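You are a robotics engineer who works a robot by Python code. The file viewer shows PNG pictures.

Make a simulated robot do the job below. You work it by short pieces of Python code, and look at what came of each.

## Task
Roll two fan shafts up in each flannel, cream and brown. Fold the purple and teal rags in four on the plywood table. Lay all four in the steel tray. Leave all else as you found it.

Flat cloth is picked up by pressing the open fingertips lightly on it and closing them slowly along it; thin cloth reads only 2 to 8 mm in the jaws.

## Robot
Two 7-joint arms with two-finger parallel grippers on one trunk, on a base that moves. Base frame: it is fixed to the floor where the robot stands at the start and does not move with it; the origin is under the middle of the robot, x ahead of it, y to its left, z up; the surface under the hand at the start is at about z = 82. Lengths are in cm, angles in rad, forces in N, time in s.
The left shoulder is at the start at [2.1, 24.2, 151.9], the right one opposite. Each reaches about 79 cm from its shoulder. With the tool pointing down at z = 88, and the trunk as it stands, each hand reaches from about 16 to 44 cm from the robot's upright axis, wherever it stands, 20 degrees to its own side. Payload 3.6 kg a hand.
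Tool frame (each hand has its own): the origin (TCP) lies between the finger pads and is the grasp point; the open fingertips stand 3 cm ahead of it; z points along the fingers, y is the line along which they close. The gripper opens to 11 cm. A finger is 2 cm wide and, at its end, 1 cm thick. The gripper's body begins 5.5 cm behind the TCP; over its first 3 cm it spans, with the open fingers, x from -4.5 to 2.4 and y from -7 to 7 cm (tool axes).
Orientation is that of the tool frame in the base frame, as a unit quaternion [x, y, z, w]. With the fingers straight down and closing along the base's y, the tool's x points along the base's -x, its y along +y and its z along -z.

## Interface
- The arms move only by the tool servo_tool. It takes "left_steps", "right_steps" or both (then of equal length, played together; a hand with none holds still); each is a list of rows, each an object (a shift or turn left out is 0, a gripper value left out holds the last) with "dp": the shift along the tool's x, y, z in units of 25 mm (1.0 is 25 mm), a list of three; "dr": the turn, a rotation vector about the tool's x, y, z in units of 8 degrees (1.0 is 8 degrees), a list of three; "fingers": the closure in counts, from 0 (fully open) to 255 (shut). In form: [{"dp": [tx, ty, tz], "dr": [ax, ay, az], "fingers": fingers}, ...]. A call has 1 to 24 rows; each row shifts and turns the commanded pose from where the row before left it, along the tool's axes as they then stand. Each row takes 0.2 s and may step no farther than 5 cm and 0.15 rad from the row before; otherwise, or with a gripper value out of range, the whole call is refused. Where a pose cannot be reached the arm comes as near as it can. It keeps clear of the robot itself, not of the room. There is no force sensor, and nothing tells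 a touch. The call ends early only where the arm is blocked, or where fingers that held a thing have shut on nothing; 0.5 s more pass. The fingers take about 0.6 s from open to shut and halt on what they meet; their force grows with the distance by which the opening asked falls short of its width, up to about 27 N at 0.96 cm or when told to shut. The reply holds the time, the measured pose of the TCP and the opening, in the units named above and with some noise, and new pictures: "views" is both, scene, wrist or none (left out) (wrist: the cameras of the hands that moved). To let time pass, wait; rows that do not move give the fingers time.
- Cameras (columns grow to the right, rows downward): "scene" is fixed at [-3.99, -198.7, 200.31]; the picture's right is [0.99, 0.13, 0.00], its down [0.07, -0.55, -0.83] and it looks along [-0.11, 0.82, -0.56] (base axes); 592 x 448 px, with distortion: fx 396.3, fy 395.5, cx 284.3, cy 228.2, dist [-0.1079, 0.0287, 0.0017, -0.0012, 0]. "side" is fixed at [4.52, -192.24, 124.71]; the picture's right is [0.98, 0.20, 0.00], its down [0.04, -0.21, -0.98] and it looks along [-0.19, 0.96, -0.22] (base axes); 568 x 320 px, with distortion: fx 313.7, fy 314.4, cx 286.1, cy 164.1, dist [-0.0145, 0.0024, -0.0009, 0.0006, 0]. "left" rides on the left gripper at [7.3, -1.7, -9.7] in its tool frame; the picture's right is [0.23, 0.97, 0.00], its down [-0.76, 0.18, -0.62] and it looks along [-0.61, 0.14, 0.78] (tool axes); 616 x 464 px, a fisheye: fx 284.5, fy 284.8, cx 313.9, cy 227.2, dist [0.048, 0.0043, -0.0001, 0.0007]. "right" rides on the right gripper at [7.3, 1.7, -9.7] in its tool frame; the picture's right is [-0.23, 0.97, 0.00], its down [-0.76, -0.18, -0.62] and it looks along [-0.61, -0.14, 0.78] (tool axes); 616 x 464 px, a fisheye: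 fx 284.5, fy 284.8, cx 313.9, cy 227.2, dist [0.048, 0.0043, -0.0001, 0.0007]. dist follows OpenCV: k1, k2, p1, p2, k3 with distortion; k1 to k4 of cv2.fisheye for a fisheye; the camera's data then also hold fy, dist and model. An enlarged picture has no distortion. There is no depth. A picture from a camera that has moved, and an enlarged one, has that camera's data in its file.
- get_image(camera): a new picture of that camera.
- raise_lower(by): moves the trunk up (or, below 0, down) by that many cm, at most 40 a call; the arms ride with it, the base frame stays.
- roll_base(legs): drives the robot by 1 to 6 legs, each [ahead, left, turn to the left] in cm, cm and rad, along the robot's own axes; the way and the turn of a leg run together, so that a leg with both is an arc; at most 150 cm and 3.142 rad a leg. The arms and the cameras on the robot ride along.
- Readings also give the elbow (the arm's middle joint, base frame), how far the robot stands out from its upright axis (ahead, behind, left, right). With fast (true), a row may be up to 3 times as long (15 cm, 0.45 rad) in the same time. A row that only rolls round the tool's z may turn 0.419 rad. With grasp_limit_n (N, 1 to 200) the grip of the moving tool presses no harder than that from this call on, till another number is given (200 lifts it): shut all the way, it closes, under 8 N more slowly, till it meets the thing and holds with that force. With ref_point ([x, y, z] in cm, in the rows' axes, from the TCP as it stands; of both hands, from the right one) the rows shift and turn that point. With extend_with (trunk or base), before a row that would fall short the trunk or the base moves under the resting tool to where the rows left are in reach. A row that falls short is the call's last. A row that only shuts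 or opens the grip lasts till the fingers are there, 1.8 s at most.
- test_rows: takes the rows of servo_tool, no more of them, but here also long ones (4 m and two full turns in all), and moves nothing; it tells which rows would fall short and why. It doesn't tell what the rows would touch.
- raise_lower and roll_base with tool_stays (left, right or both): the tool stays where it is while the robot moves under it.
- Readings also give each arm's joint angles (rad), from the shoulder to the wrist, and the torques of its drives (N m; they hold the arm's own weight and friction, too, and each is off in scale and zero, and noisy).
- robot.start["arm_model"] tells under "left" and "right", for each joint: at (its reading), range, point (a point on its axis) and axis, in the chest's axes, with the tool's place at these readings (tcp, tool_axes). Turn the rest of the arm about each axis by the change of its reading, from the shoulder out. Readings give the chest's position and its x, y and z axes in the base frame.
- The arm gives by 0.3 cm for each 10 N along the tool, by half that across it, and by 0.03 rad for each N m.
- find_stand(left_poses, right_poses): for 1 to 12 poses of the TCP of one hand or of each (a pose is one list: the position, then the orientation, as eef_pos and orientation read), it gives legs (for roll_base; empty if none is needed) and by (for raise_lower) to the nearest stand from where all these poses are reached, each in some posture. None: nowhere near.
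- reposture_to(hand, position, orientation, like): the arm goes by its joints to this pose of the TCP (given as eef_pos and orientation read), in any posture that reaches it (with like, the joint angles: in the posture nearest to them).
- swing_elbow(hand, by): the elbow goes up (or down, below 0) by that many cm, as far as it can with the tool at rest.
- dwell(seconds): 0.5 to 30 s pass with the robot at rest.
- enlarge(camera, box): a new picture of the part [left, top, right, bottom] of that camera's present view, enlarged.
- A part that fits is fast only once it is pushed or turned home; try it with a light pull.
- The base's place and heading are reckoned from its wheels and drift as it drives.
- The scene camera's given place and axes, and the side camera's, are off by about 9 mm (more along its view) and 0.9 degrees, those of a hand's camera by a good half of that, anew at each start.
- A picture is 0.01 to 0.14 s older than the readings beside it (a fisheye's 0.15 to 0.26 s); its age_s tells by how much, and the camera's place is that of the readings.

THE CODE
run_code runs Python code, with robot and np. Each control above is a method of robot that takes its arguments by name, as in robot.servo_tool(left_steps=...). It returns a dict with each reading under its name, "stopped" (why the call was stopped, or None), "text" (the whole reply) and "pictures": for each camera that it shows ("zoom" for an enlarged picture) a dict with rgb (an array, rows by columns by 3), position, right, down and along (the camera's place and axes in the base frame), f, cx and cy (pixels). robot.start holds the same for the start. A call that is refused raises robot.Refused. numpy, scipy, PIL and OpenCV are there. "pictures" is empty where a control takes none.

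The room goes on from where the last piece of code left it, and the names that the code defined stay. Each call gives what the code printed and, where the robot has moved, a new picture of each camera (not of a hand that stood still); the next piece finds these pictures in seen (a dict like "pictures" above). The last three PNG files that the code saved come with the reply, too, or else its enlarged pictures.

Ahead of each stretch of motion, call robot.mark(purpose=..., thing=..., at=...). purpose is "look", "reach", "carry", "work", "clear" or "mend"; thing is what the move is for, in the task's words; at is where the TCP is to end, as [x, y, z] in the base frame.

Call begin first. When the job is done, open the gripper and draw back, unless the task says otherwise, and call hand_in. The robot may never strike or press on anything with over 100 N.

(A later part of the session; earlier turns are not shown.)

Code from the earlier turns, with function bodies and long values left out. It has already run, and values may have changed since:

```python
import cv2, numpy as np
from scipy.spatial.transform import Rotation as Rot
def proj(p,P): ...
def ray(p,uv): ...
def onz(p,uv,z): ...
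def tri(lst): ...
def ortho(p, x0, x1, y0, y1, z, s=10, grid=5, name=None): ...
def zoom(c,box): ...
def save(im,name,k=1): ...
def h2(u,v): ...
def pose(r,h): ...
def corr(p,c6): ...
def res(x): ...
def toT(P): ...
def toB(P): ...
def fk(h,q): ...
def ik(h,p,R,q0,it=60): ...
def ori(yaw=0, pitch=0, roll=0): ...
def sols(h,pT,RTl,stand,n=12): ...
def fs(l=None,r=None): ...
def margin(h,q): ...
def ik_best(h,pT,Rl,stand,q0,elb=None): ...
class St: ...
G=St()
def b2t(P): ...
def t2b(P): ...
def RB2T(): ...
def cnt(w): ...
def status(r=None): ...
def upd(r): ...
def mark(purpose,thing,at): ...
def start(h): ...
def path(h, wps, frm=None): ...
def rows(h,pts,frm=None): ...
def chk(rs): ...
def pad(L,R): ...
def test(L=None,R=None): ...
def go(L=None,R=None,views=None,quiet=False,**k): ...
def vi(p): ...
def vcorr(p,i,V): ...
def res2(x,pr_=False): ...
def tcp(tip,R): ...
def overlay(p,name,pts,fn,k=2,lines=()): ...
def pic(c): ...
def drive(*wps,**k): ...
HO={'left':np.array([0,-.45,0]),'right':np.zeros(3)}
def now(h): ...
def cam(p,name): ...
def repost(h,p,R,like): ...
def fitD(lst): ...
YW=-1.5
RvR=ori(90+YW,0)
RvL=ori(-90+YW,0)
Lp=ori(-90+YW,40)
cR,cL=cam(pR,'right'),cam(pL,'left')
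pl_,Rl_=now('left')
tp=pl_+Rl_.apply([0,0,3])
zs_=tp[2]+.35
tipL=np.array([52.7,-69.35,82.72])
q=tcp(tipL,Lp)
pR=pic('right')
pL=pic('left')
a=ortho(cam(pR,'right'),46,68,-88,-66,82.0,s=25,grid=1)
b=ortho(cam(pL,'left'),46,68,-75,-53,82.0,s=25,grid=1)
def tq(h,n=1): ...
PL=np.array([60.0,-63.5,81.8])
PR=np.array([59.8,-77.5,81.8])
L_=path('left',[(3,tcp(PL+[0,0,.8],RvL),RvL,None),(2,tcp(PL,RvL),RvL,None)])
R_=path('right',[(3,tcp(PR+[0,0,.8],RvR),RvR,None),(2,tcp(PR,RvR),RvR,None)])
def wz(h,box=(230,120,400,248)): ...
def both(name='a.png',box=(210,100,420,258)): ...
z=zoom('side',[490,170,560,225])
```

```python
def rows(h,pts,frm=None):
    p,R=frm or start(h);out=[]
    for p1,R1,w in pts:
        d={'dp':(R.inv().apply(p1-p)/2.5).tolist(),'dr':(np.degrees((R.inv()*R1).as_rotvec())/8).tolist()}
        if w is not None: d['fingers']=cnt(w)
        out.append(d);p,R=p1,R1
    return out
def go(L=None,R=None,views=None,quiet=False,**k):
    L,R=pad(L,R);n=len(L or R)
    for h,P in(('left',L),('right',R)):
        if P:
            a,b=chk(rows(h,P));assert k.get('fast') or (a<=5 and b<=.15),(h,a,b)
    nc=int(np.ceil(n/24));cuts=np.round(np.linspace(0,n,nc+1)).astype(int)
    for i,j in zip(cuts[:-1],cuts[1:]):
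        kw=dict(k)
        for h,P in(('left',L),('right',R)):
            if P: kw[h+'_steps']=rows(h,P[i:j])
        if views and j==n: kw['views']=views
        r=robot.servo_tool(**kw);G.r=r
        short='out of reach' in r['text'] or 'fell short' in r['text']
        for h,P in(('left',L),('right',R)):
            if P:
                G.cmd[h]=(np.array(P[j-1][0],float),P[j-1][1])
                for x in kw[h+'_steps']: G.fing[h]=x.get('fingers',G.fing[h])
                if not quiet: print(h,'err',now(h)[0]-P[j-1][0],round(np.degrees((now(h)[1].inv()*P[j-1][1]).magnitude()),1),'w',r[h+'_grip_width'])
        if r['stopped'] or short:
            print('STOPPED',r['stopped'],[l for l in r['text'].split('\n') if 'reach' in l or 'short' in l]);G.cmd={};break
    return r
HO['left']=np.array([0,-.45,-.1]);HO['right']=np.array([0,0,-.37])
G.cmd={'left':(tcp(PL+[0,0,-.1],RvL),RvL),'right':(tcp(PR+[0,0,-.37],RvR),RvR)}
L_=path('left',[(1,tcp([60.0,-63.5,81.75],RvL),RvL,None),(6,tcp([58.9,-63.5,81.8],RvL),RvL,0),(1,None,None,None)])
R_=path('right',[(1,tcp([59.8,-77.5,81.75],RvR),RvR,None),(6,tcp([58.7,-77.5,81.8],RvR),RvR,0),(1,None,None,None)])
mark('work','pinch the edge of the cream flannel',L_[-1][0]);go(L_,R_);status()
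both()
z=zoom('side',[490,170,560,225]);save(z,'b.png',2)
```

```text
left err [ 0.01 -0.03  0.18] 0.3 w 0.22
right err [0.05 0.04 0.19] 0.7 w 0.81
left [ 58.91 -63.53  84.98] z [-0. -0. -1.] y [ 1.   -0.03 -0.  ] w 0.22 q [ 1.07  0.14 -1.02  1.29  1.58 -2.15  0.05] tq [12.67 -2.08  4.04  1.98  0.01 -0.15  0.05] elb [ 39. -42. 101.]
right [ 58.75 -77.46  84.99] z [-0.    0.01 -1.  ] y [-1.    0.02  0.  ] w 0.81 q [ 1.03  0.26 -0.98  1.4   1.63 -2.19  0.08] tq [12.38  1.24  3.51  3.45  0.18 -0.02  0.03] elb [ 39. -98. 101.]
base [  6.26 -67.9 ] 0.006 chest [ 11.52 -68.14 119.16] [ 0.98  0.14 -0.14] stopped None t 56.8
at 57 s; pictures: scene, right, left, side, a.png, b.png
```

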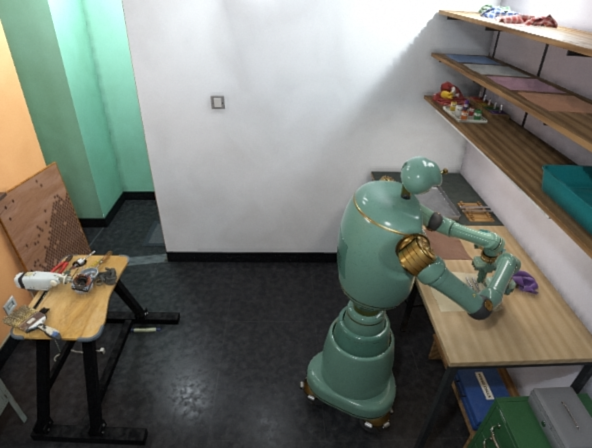

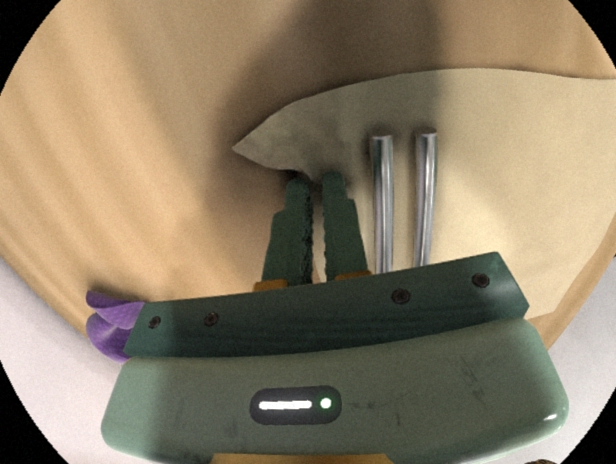

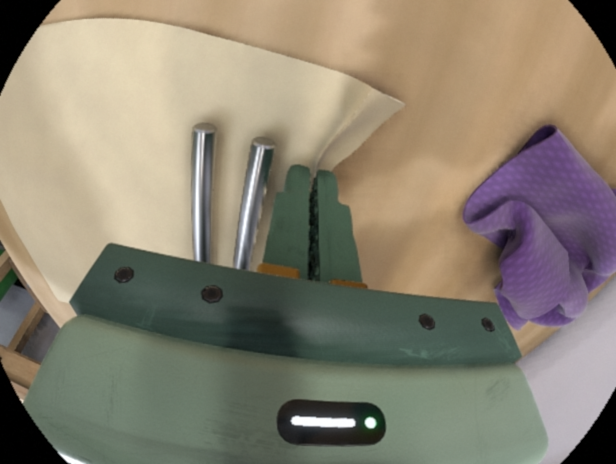

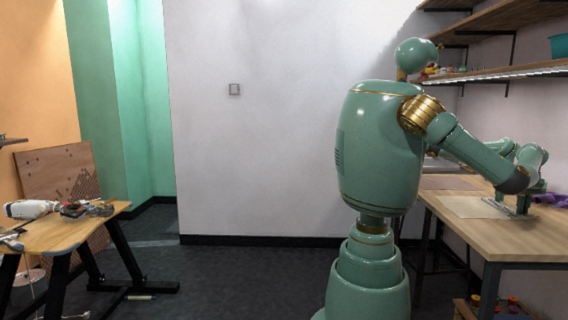

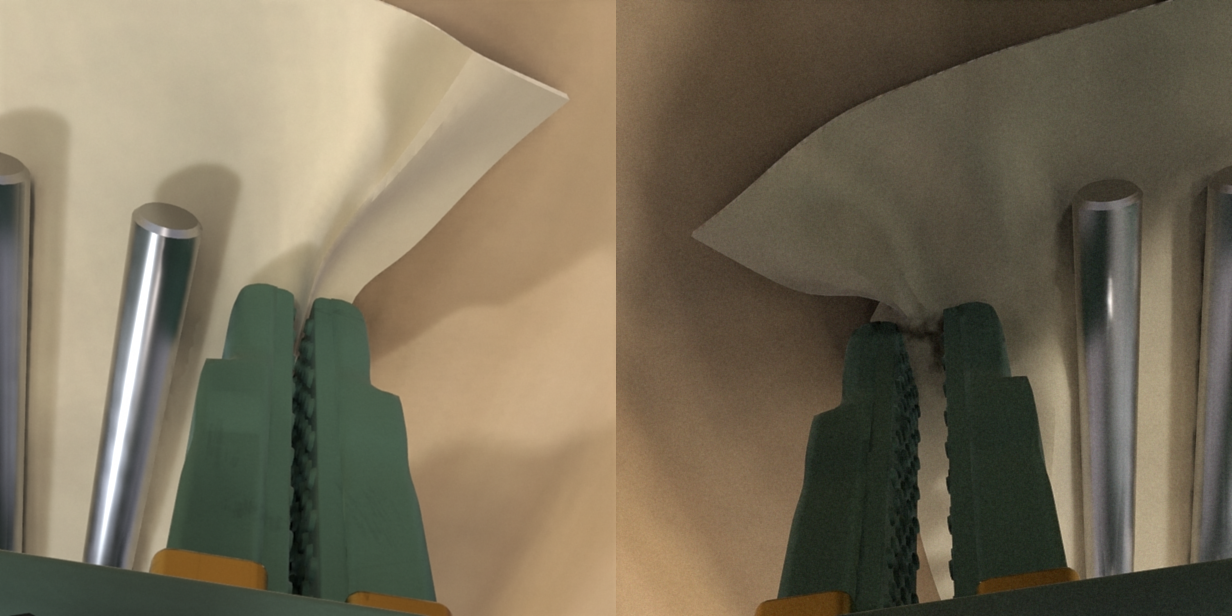

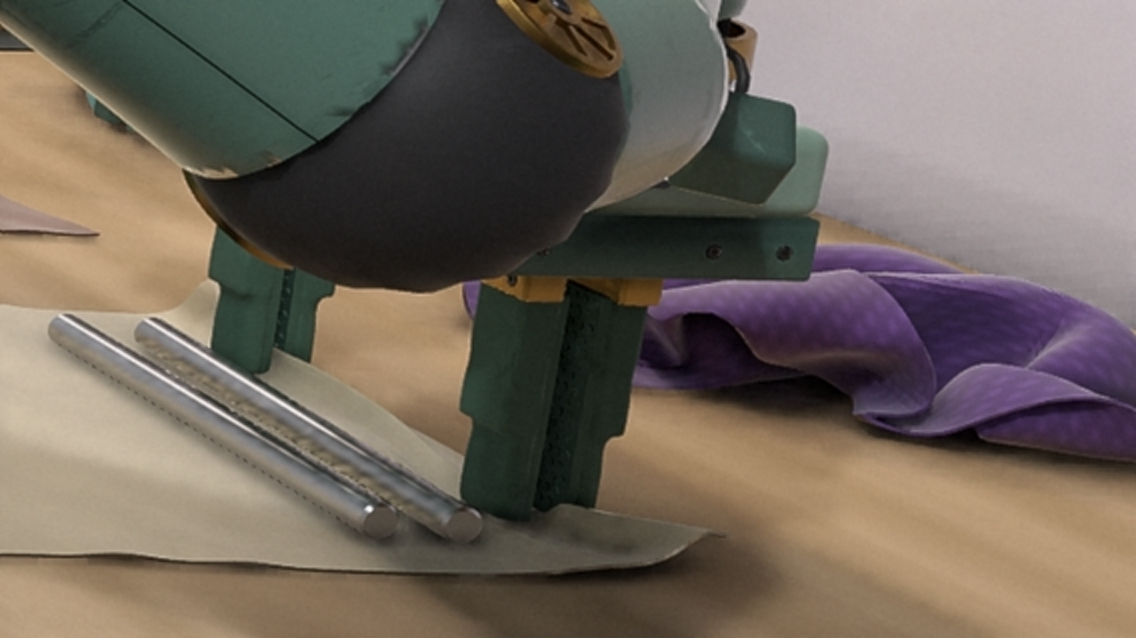

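```python
def tilt(h,a,yw=None,lean=0):
    yw=YW if yw is None else yw
    base=ori((90 if h=='right' else -90)+yw,lean)
    ax=Rot.from_euler('z',yw,degrees=True).apply([0,-1,0])
    return Rot.from_rotvec(ax*np.radians(a))*base
print(tilt('left',45).apply([0,0,1]))
def sym(wps,vc,dv,yw=None,lean=0):
    # wps: (n,u,z,tilt,opening) for the fingertip centre, both hands either side of vc
    yw=YW if yw is None else yw;out=[]
    for h,s in(('left',1),('right',-1)):
        off=Rot.from_euler('z',yw,degrees=True).apply([0,s*dv,0])
        p0,R0=start(h);W=[(n,np.array([u,vc,z])+off,tilt(h,a,yw,lean),w) for n,u,z,a,w in wps]
        P=path(h,W,frm=(p0+R0.apply([0,0,3]),R0))
        out.append([(tcp(p,R),R,w) for p,R,w in P])
    return out
L_,R_=sym([(3,58.0,84.0,8,None),(3,55.6,85.1,24,None),(4,51.6,84.7,45,None)],-70.5,7)
test(L_,R_)
mark('work','fold the cream flannel over the shafts',L_[-1][0]);go(L_,R_);status()
both(box=(170,60,470,286))
z=zoom('side',[470,170,550,225]);save(z,'b.png',2)
```

```text
[ 0.71 -0.02 -0.71]
left 10 (np.float64(1.35), np.float64(0.093)) right 10 (np.float64(1.35), np.float64(0.093)) every row is in reach
left err [ 7.56 -0.11  0.47] 33.8 w 0.22
right err [ 7.54 -0.07  0.47] 33.8 w 0.0
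STOPPED stopped in row 4 (right hand): the held thing left the tool; the commanded pose is now the measured one []
left [ 57.23 -63.55  87.29] z [ 0.19 -0.01 -0.98] y [ 0.98 -0.03  0.19] w 0.22 q [ 1.03  0.24 -1.06  1.59  1.46 -2.15  0.2 ] tq [13.91 -3.26  5.48  2.47 -0.23 -0.14  0.01] elb [ 38. -39. 100.]
right [ 56.84 -77.51  87.29] z [ 0.19 -0.   -0.98] y [-0.98  0.02 -0.19] w 0.0 q [ 0.99  0.36 -1.02  1.7   1.5  -2.18  0.23] tq [13.68  1.44  5.23  4.45 -0.24  0.09  0.05] elb [  37. -101.  100.]
base [  6.26 -67.9 ] 0.006 chest [ 11.61 -68.15 119.15] [ 0.98  0.14 -0.14] stopped stopped in row 4 (right hand): the held thing left the tool; the commanded pose is now the measured one t 58.1
at 60 s; pictures: scene, right, left, side, a.png, b.png
```

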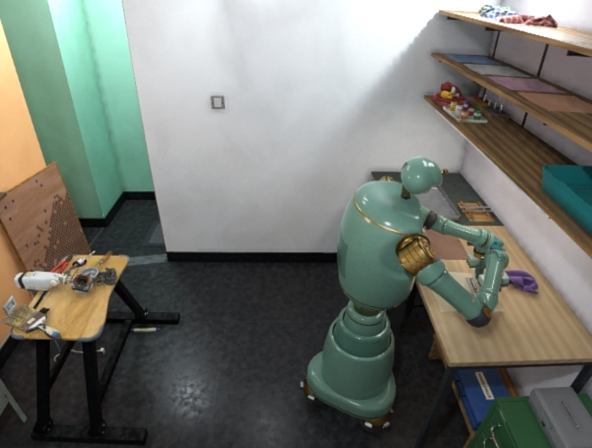

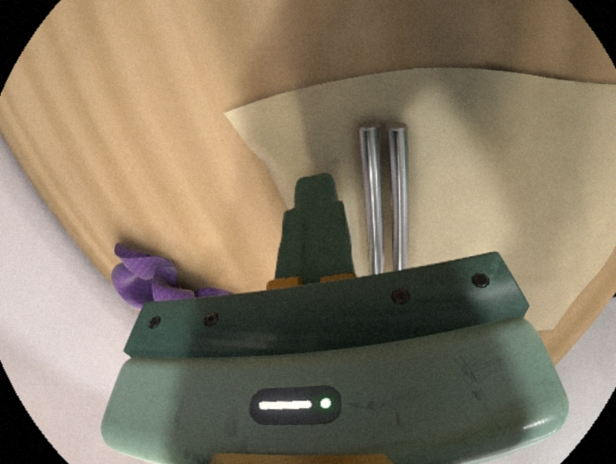

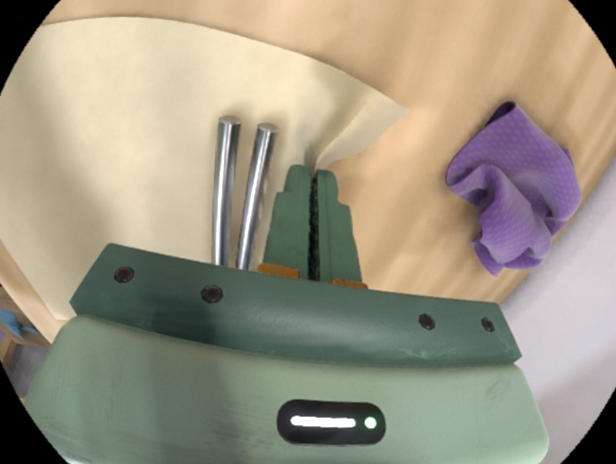

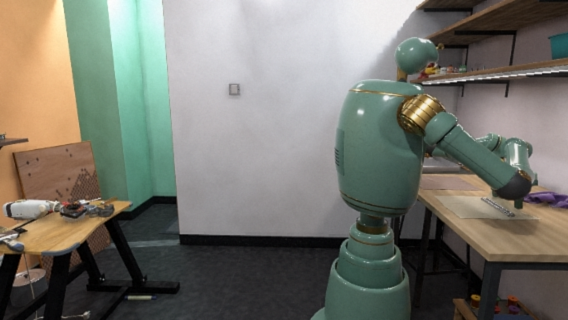

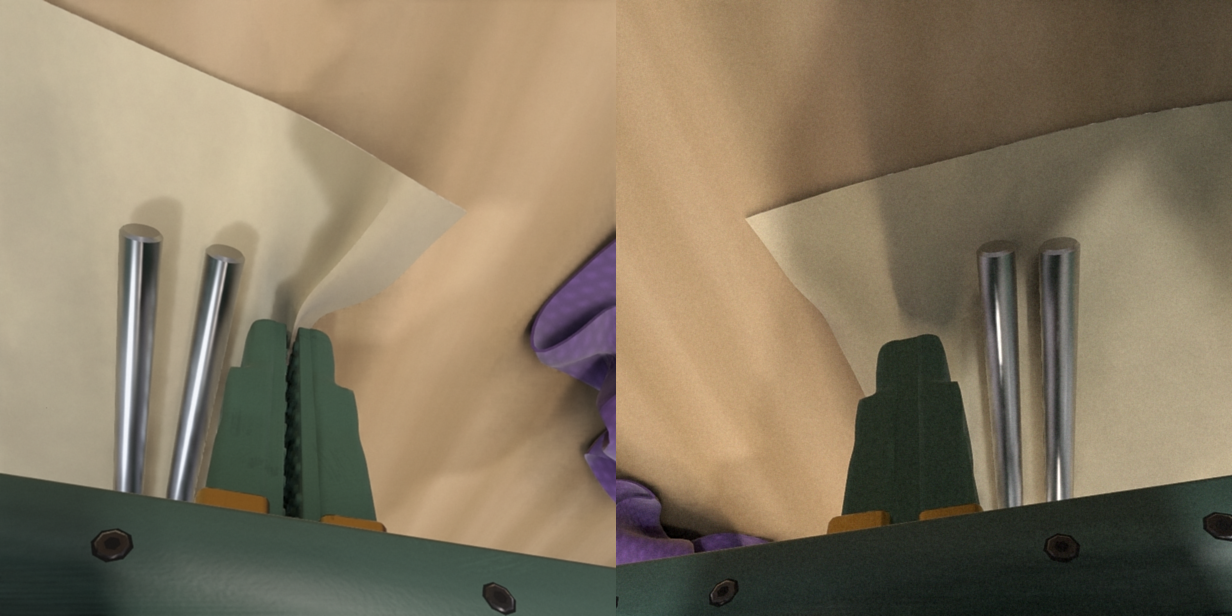

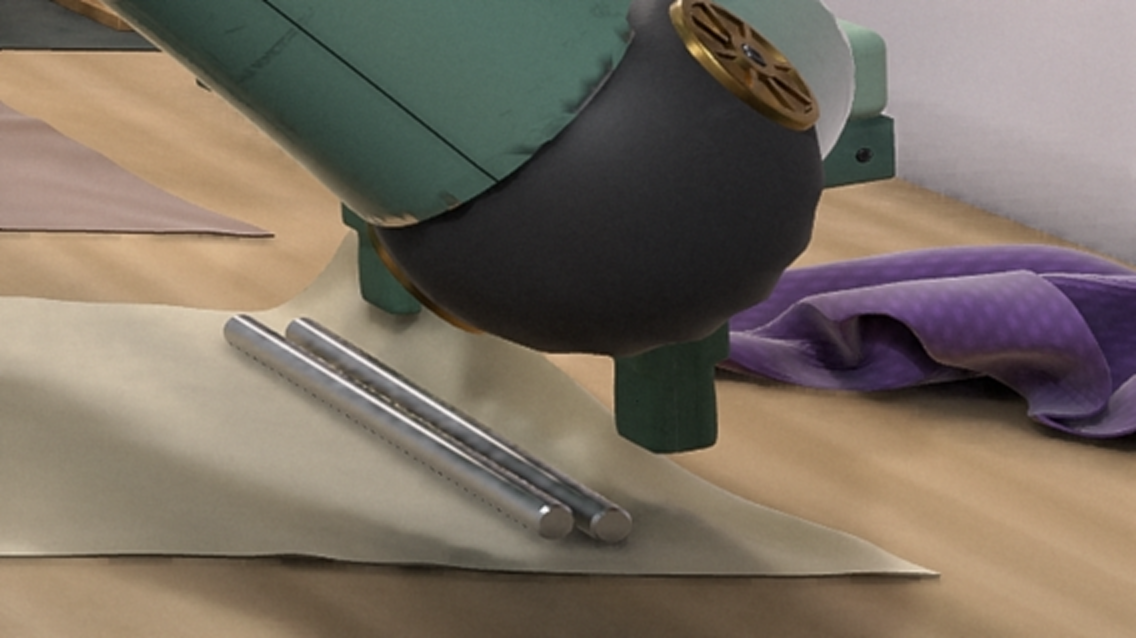

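```python
pR=pic('right');pL=pic('left');zsd=zoom('side',[470,170,550,225])
cR=cam(pR,'right');cS=cam(zsd,'side')
a=ortho(cR,46,68,-88,-60,82.2,s=25,grid=1,name='a.png')
save(zoom('scene',[440,255,530,325]),'b.png',2)
# side-view edge points, placed on planes of constant v
def onv(c,uv,v):
    d=ray(c,uv);o=c['position'];return o+d*((v-o[1])/d[:,1])[:,None]
edge=[(940,574),(860,540),(780,510),(720,480),(680,455),(610,402),(560,358)]
for e in edge:
    d=ray(cS,h2(*e))[0];o=cS['position']
    print(e,[np.round(o+d*(u-o[0])/d[0],1).tolist() for u in(61,61.5,62)])
```

```text
(940, 574) [[61.0, -84.9, 82.9], [61.5, -84.3, 82.6], [62.0, -83.7, 82.4]]
(860, 540) [[61.0, -81.7, 82.6], [61.5, -81.1, 82.4], [62.0, -80.5, 82.2]]
(780, 510) [[61.0, -78.4, 82.3], [61.5, -77.7, 82.1], [62.0, -77.1, 81.8]]
(720, 480) [[61.0, -75.7, 82.3], [61.5, -75.0, 82.0], [62.0, -74.3, 81.8]]
(680, 455) [[61.0, -73.7, 82.4], [61.5, -73.1, 82.2], [62.0, -72.4, 81.9]]
(610, 402) [[61.0, -70.2, 83.0], [61.5, -69.4, 82.7], [62.0, -68.7, 82.5]]
(560, 358) [[61.0, -67.4, 83.6], [61.5, -66.7, 83.4], [62.0, -66.0, 83.1]]
at 60 s; pictures: a.png, b.png
```

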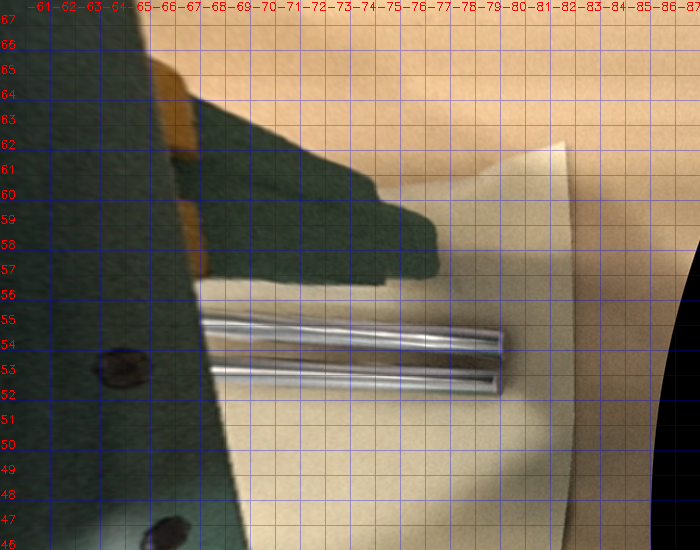

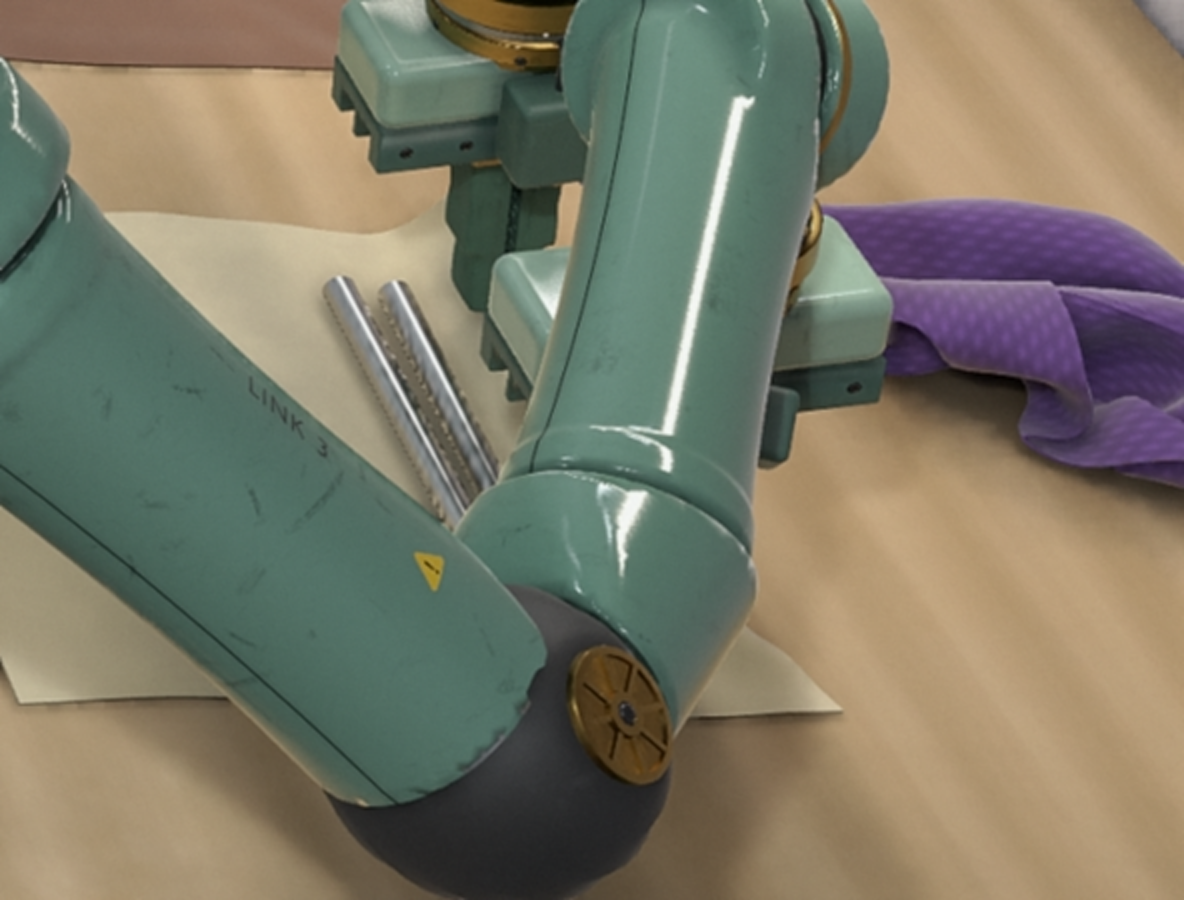

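```python
def tpath(h,wps):
    p0,R0=start(h);P=path(h,wps,frm=(p0+R0.apply([0,0,3]),R0))
    return [(tcp(p,R),R,w) for p,R,w in P]
Rt=tilt('right',-5)
R_=tpath('right',[(3,[59.3,-77.3,84.2],Rt,4.8),(3,[59.3,-77.3,82.05],Rt,None)])
test(R=R_)
mark('mend','far edge of the cream flannel',R_[-1][0]);go(R=R_);status()
save(wz('right',(170,60,470,286)),'a.png',2)
z=zoom('side',[470,170,550,225]);save(z,'b.png',2)
```

```text
right 6 (np.float64(1.19), np.float64(0.094)) every row is in reach
right err [-0.06 -0.    0.11] 0.2 w 4.77
left [ 57.19 -63.55  87.33] z [ 0.19 -0.01 -0.98] y [ 0.98 -0.03  0.19] w 0.22 q [ 1.03  0.24 -1.06  1.59  1.46 -2.15  0.2 ] tq [13.07 -2.57  5.51  2.68 -0.41 -0.02 -0.01] elb [ 38. -39. 100.]
right [ 59.5  -77.31  85.15] z [-0.09  0.01 -1.  ] y [-1.    0.03  0.09] w 4.77 q [ 1.09  0.22 -0.99  1.26  1.72 -2.22  0.07] tq [14.23  0.55  3.91  4.22  0.19  0.2   0.04] elb [ 40. -97. 102.]
base [  6.25 -67.9 ] 0.006 chest [ 11.53 -68.17 119.15] [ 0.98  0.14 -0.14] stopped None t 61.3
at 61 s; pictures: scene, right, side, a.png, b.png
```

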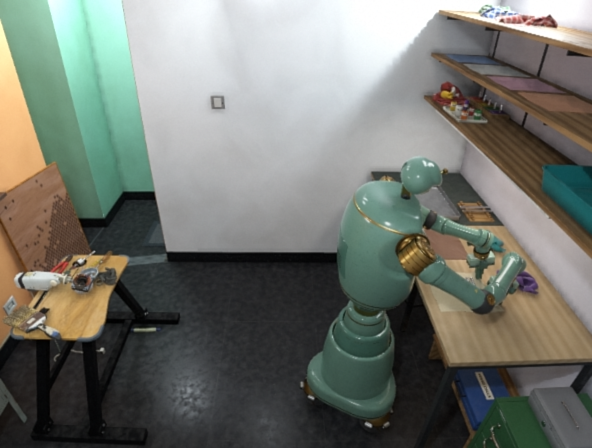

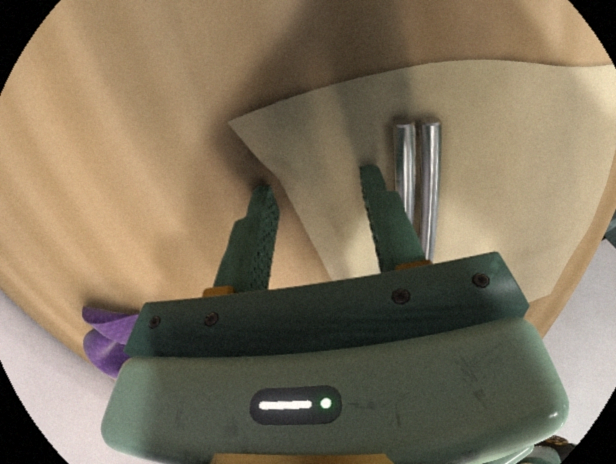

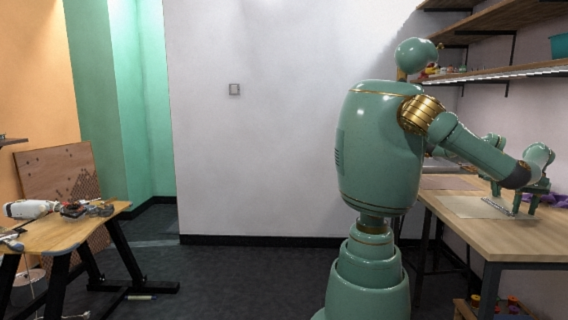

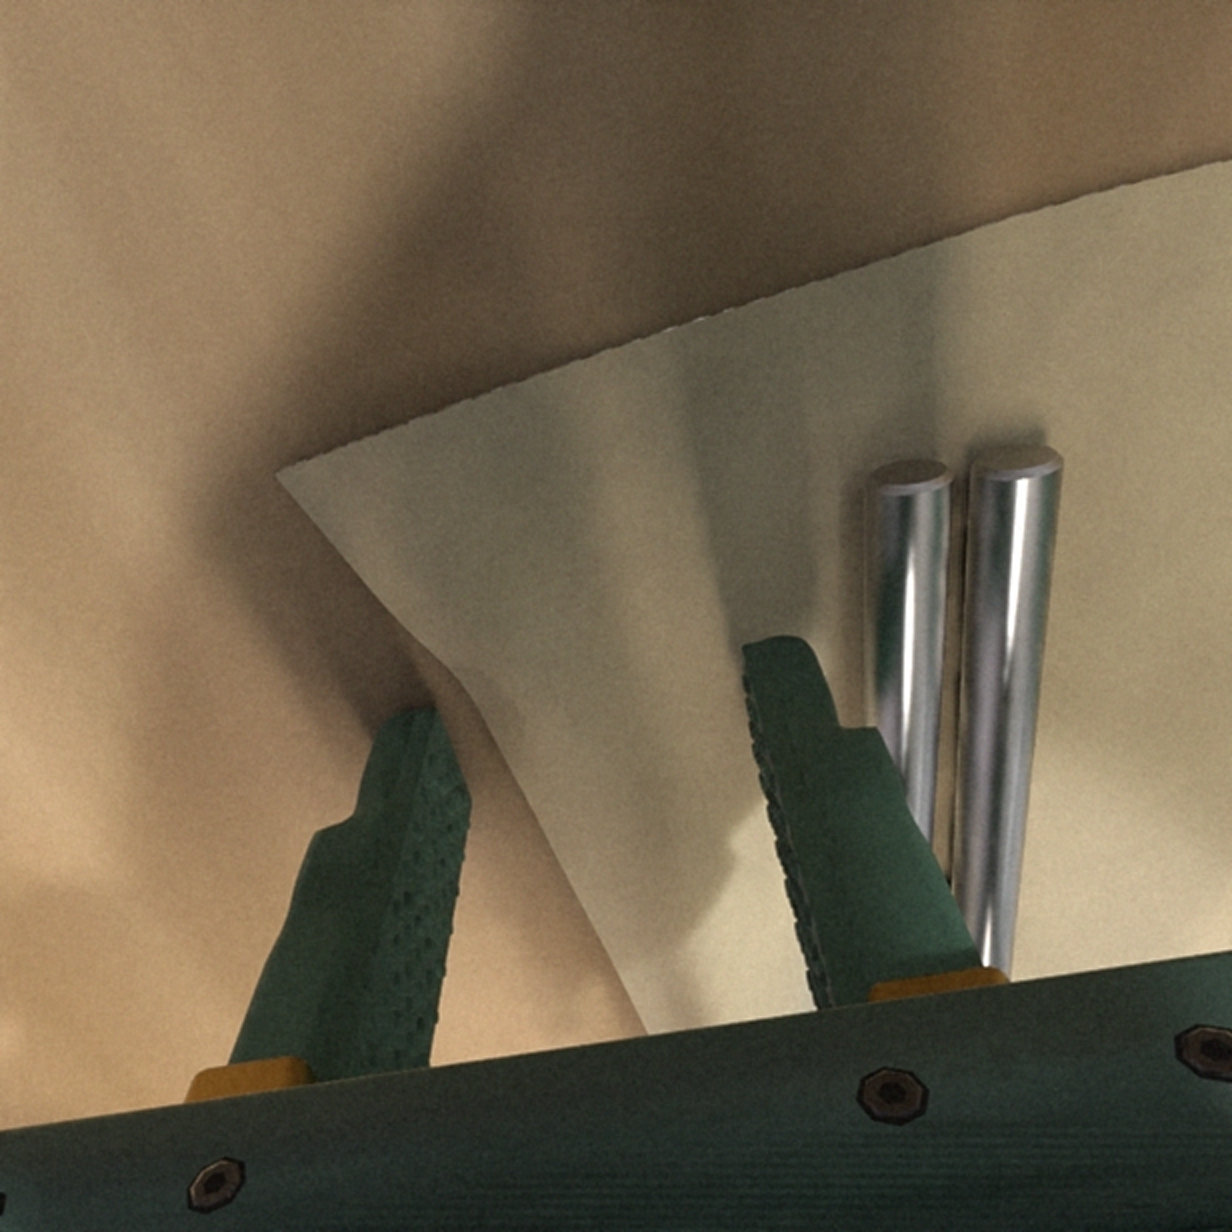

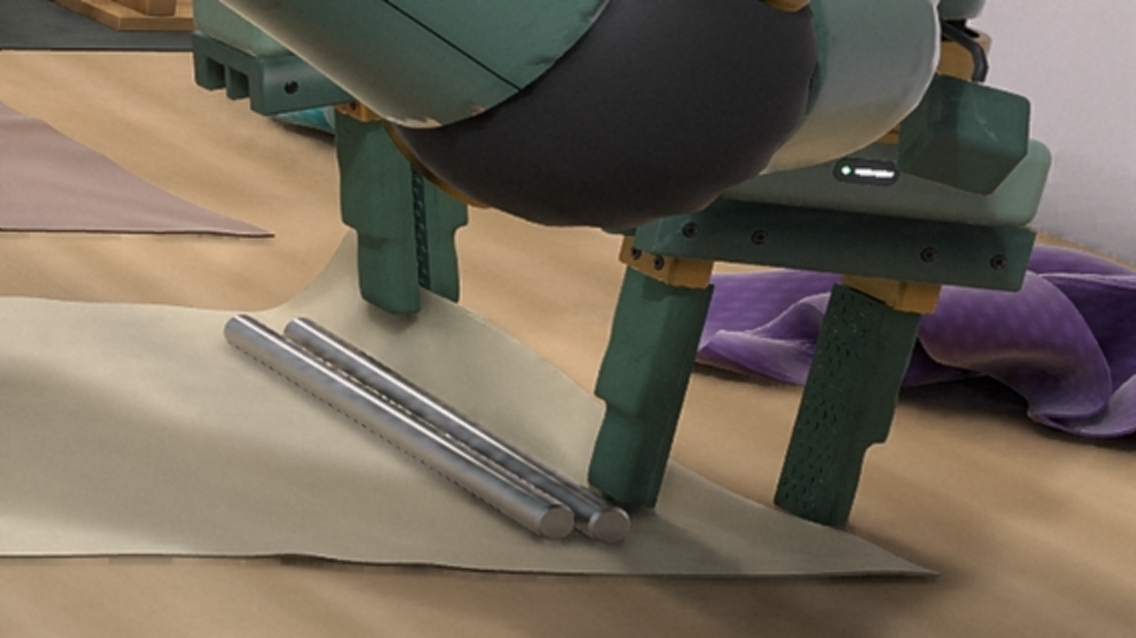

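```python
R_=tpath('right',[(6,[57.2,-77.25,81.8],tilt('right',-3),0),(1,[57.2,-77.25,81.8],None,None)])
mark('mend','pinch the edge of the cream flannel',R_[-1][0]);go(R=R_);status()
save(wz('right',(170,60,470,286)),'a.png',1.5)
z=zoom('side',[470,170,550,225]);save(z,'b.png',2)
```

```text
right err [-0.07 -0.01  0.16] 0.3 w 0.29
left [ 57.18 -63.54  87.33] z [ 0.19 -0.01 -0.98] y [ 0.98 -0.03  0.19] w 0.22 q [ 1.03  0.24 -1.06  1.59  1.46 -2.15  0.2 ] tq [13.34 -2.71  5.56  2.48 -0.4  -0.03  0.02] elb [ 38. -39. 100.]
right [ 57.28 -77.27  84.96] z [-0.05  0.01 -1.  ] y [-1.    0.03  0.05] w 0.29 q [ 1.05  0.28 -1.02  1.42  1.71 -2.22  0.15] tq [13.5   0.86  4.2   3.42  0.09 -0.05  0.01] elb [ 39. -98. 101.]
base [  6.25 -67.89] 0.006 chest [ 11.53 -68.15 119.15] [ 0.98  0.14 -0.14] stopped None t 62.7
at 63 s; pictures: scene, right, side, a.png, b.png
```

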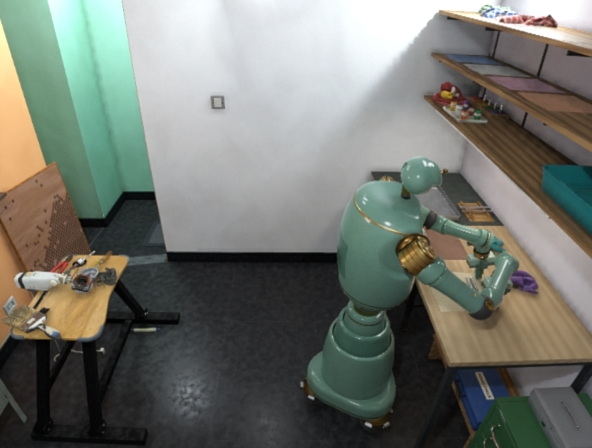

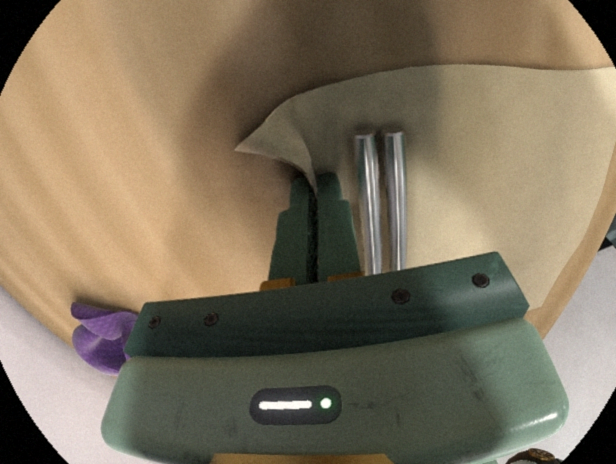

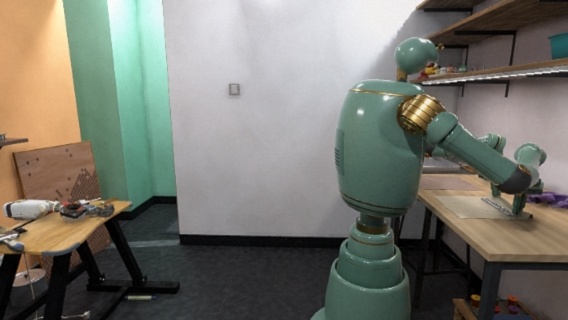

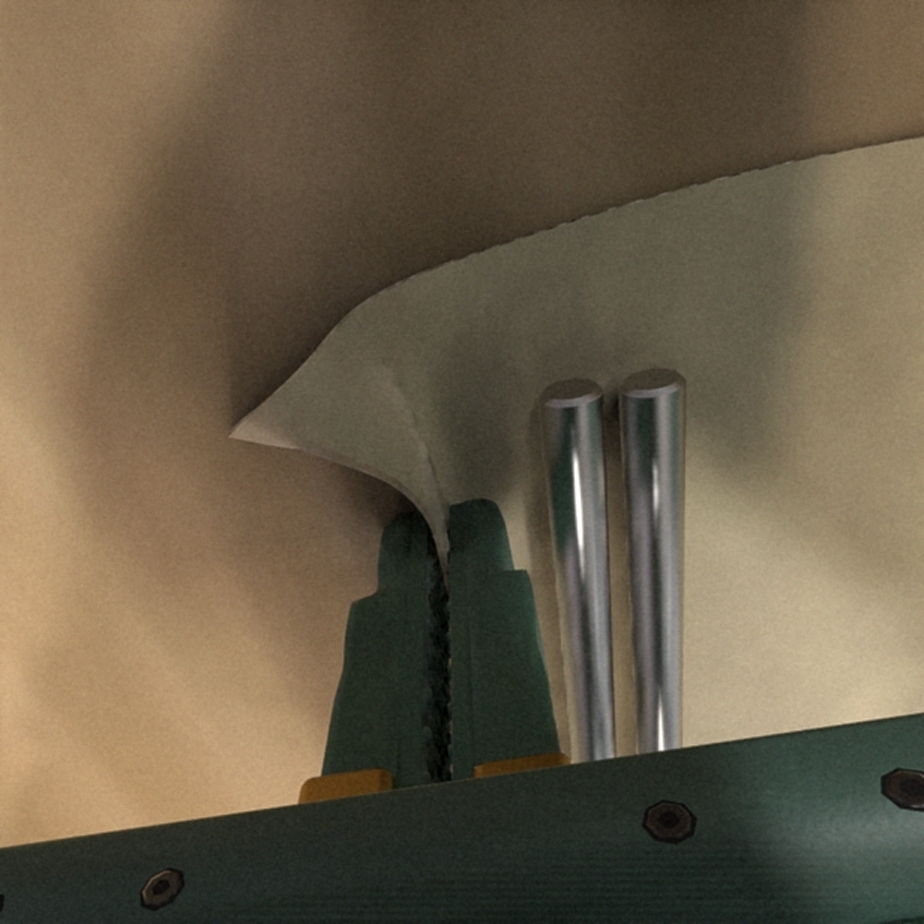

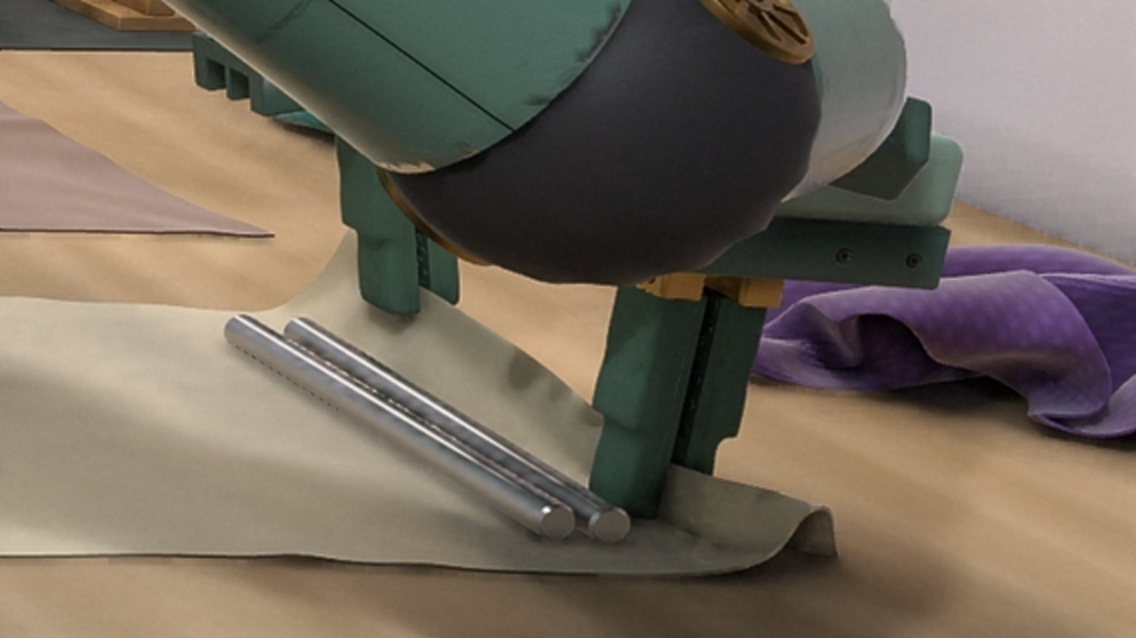

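```python
R_=tpath('right',[(3,[56.7,-77.3,84.0],tilt('right',11),None),(3,[54.6,-77.2,84.9],tilt('right',26),None),(4,[50.9,-77.1,84.6],tilt('right',45),None)])
L_=tpath('left',[(3,[57.4,-63.5,84.6],tilt('left',14),None),(3,[54.8,-63.4,85.1],tilt('left',26),None),(4,[50.3,-63.3,84.6],tilt('left',45),None)])
test(L_,R_)
mark('work','fold the cream flannel over the shafts',L_[-1][0]);go(L_,R_);status()
both(box=(150,40,490,296))
z=zoom('side',[460,170,540,225]);save(z,'b.png',2)
```

```text
left 10 (np.float64(1.48), np.float64(0.083)) right 10 (np.float64(1.25), np.float64(0.087)) every row is in reach
left err [ 0.09 -0.04 -0.05] 0.3 w 0.22
right err [-0.02  0.06  0.08] 0.2 w 0.29
left [ 48.27 -63.28  86.67] z [ 0.7  -0.02 -0.71] y [ 0.71 -0.02  0.7 ] w 0.22 q [ 0.79  0.41 -1.36  2.15  0.66 -2.09  0.49] tq [ 9.07 -1.91  4.59  3.28 -1.02 -0.17 -0.02] elb [ 32. -34.  95.]
right [ 48.76 -76.99  86.8 ] z [ 0.71 -0.02 -0.71] y [-0.71  0.02 -0.71] w 0.29 q [ 0.75  0.5  -1.3   2.2   0.66 -2.09  0.49] tq [ 9.69  1.72  4.2   4.97 -0.69 -0.15 -0.03] elb [  31. -105.   96.]
base [  6.25 -67.89] 0.006 chest [ 11.56 -68.17 119.13] [ 0.98  0.14 -0.14] stopped None t 65.7
at 66 s; pictures: scene, right, left, side, a.png, b.png
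```

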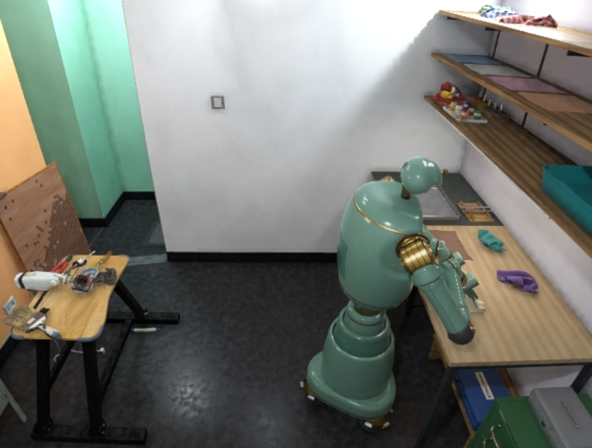

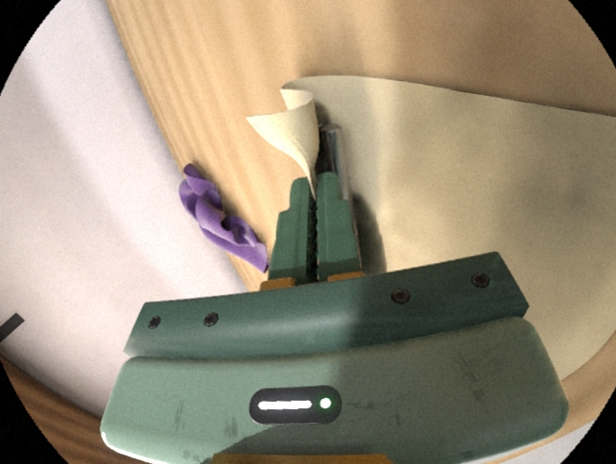

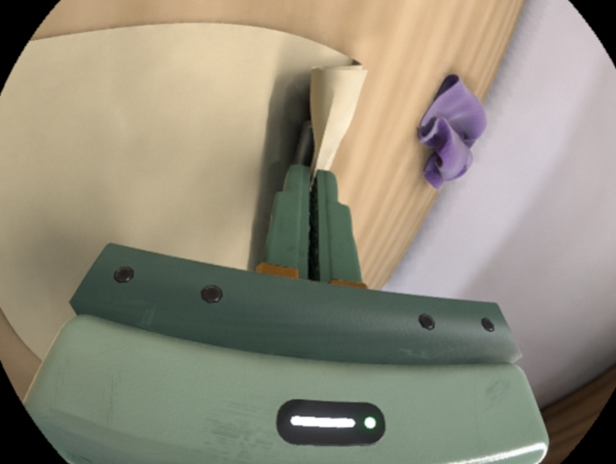

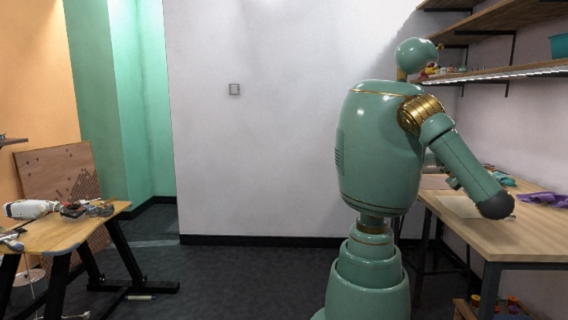

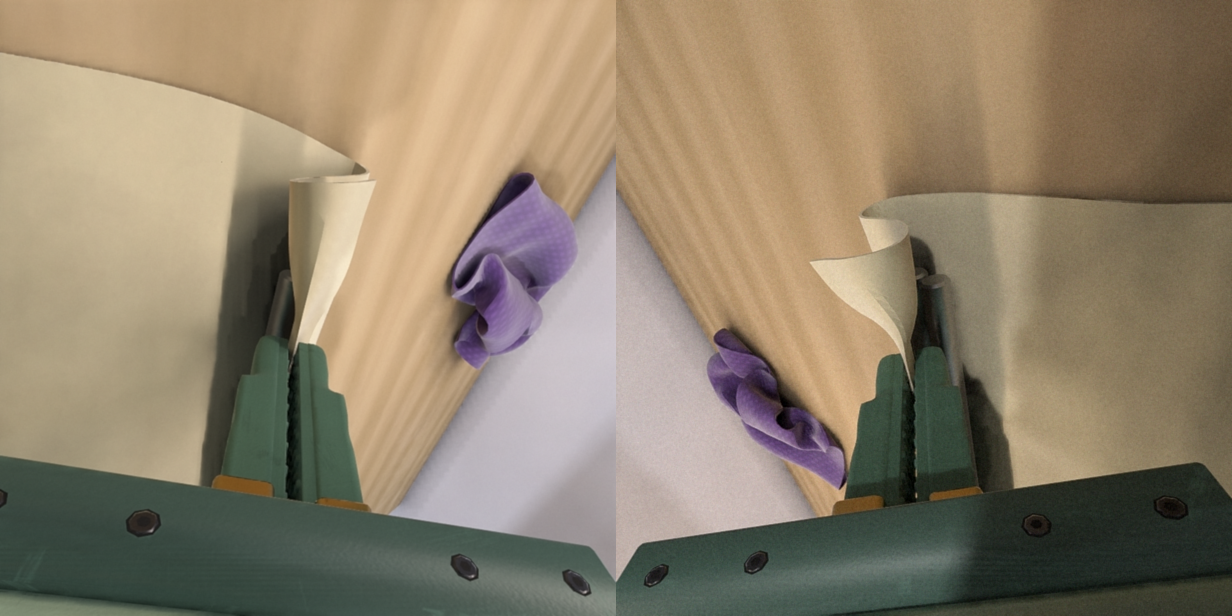

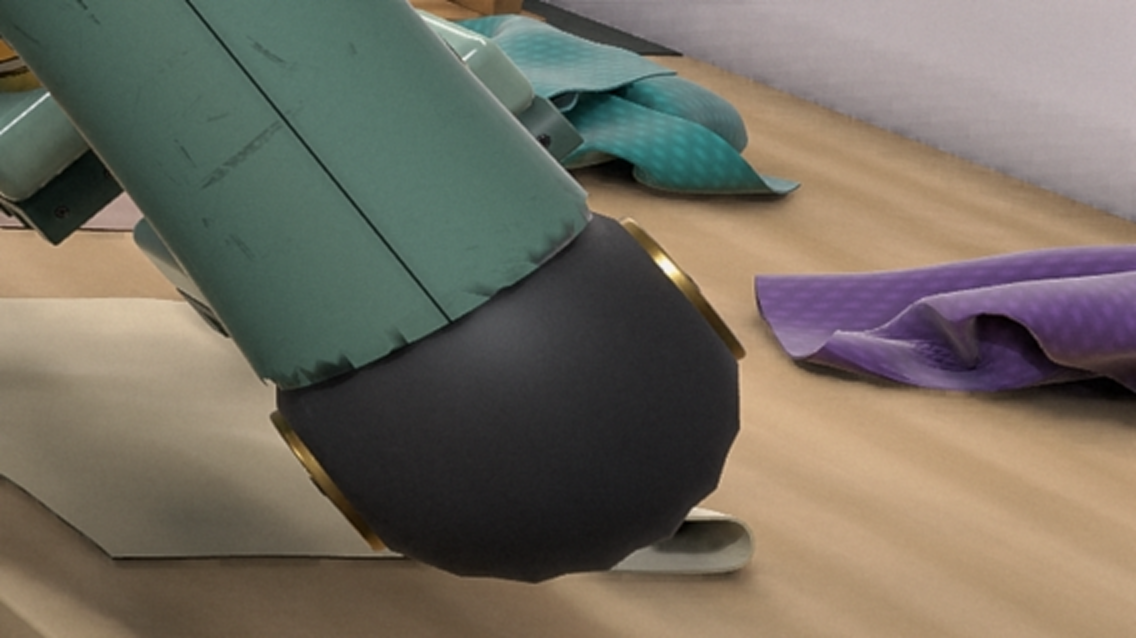

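```python
a=zoom('left',(270,90,370,190));b=zoom('right',(270,90,370,190))
save(np.hstack([a['rgb'],b['rgb']]),'a.png')
ca,cb=cam(a,'left'),cam(b,'right')
ortho(cam(pic('right'),'right'),42,60,-88,-70,82.6,s=30,grid=1,name='b.png')
ortho(cam(pic('left'),'left'),42,60,-70,-52,82.6,s=30,grid=1,name='c.png');
```

```text
at 66 s; pictures: a.png, b.png, c.png
```

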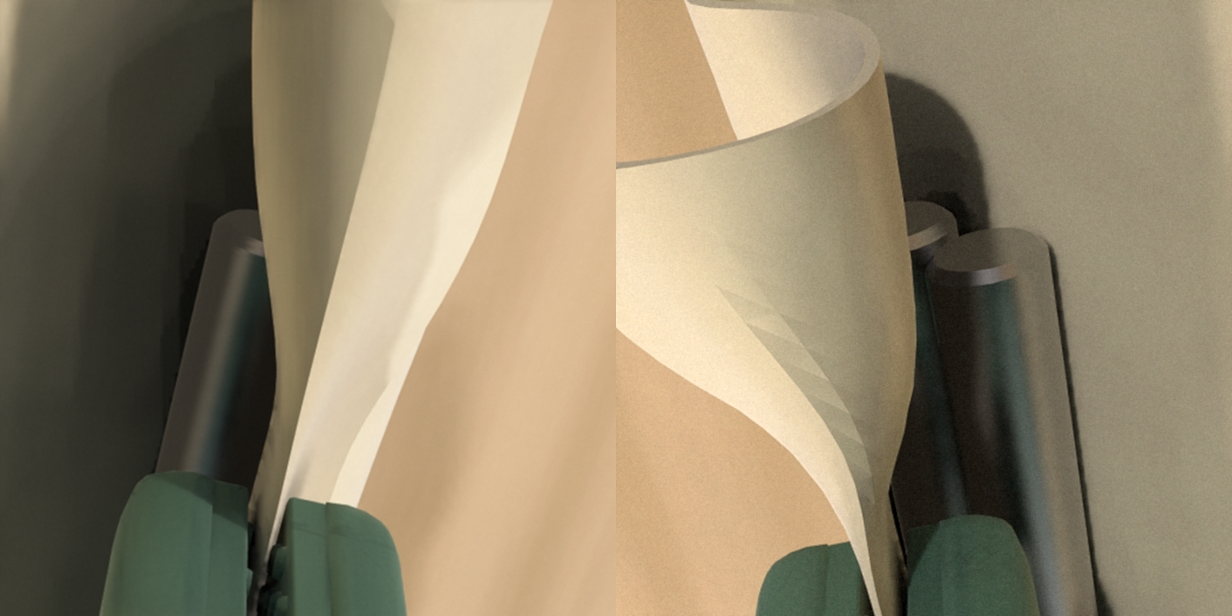

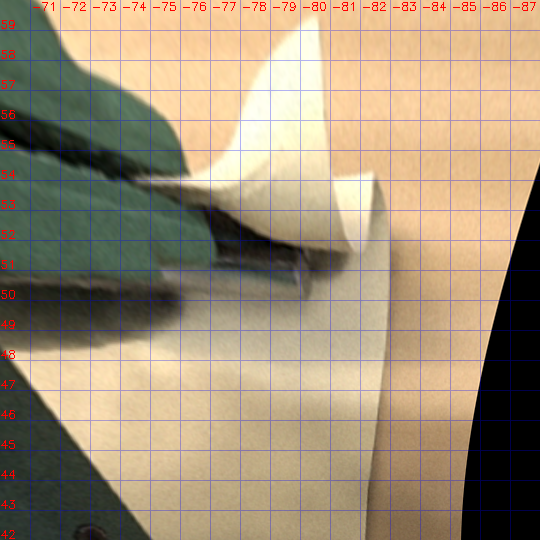

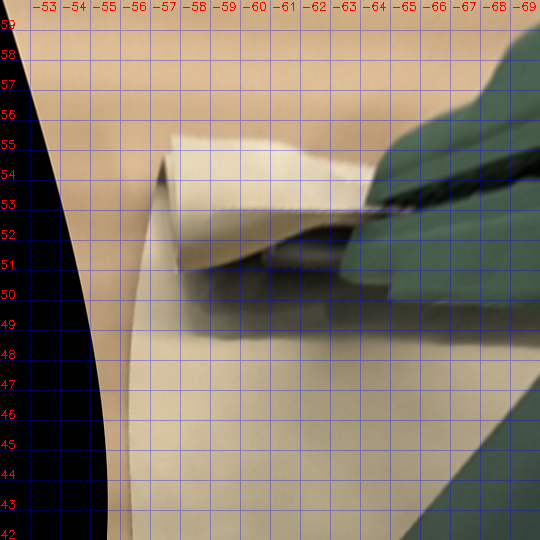

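```python
YW=-2
R_=tpath('right',[(2,[50.0,-77.1,84.2],None,None),(2,[49.2,-77.1,84.9],None,2.6),(2,[47.8,-77.1,86.2],tilt('right',33),4),(5,[50.5,-77.0,88],tilt('right',-5),6.5)])
L_=tpath('left',[(2,[49.6,-63.3,84.2],None,None),(2,[48.9,-63.3,84.9],None,2.6),(2,[47.7,-63.3,86.2],tilt('left',33),4),(5,[51,-63.6,88],tilt('left',-5),6.5)])
test(L_,R_)
mark('work','roll the cream flannel',L_[-1][0]);go(L_,R_);status()
def look(u0=40,u1=62,vc=-70.3,z=82.6,name='a.png'):
    global pR,pL
    pR=pic('right');pL=pic('left')
    a=ortho(cam(pR,'right'),u0,u1,vc-18,vc+3,z,s=28,grid=1);b=ortho(cam(pL,'left'),u0,u1,vc-3,vc+18,z,s=28,grid=1)
    save(np.hstack([b,a]),name)
look()
z=zoom('side',[460,170,540,225]);save(z,'b.png',2)
```

```text
left 11 (np.float64(1.75), np.float64(0.133)) right 11 (np.float64(1.6), np.float64(0.133)) every row is in reach
left err [ 0.08  0.02 -0.02] 0.3 w 6.57
right err [-0.02  0.08  0.08] 0.4 w 6.49
left [ 51.34 -63.59  90.97] z [-0.08  0.   -1.  ] y [ 1.   -0.03 -0.08] w 6.57 q [ 1.13  0.26 -1.1   1.66  2.04 -2.46  0.55] tq [13.41 -2.81  5.31  2.02  0.09 -0.02  0.04] elb [ 40. -38. 103.]
right [ 50.74 -76.93  91.07] z [-0.09  0.   -1.  ] y [-0.99  0.04  0.09] w 6.49 q [ 1.12  0.39 -1.08  1.76  2.1  -2.46  0.61] tq [13.61  0.68  6.    3.57 -0.01  0.19 -0.02] elb [  39. -102.  103.]
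base [  6.25 -67.89] 0.006 chest [ 11.51 -68.14 119.09] [ 0.98  0.14 -0.14] stopped None t 68.8
at 69 s; pictures: scene, right, left, side, a.png, b.png
```

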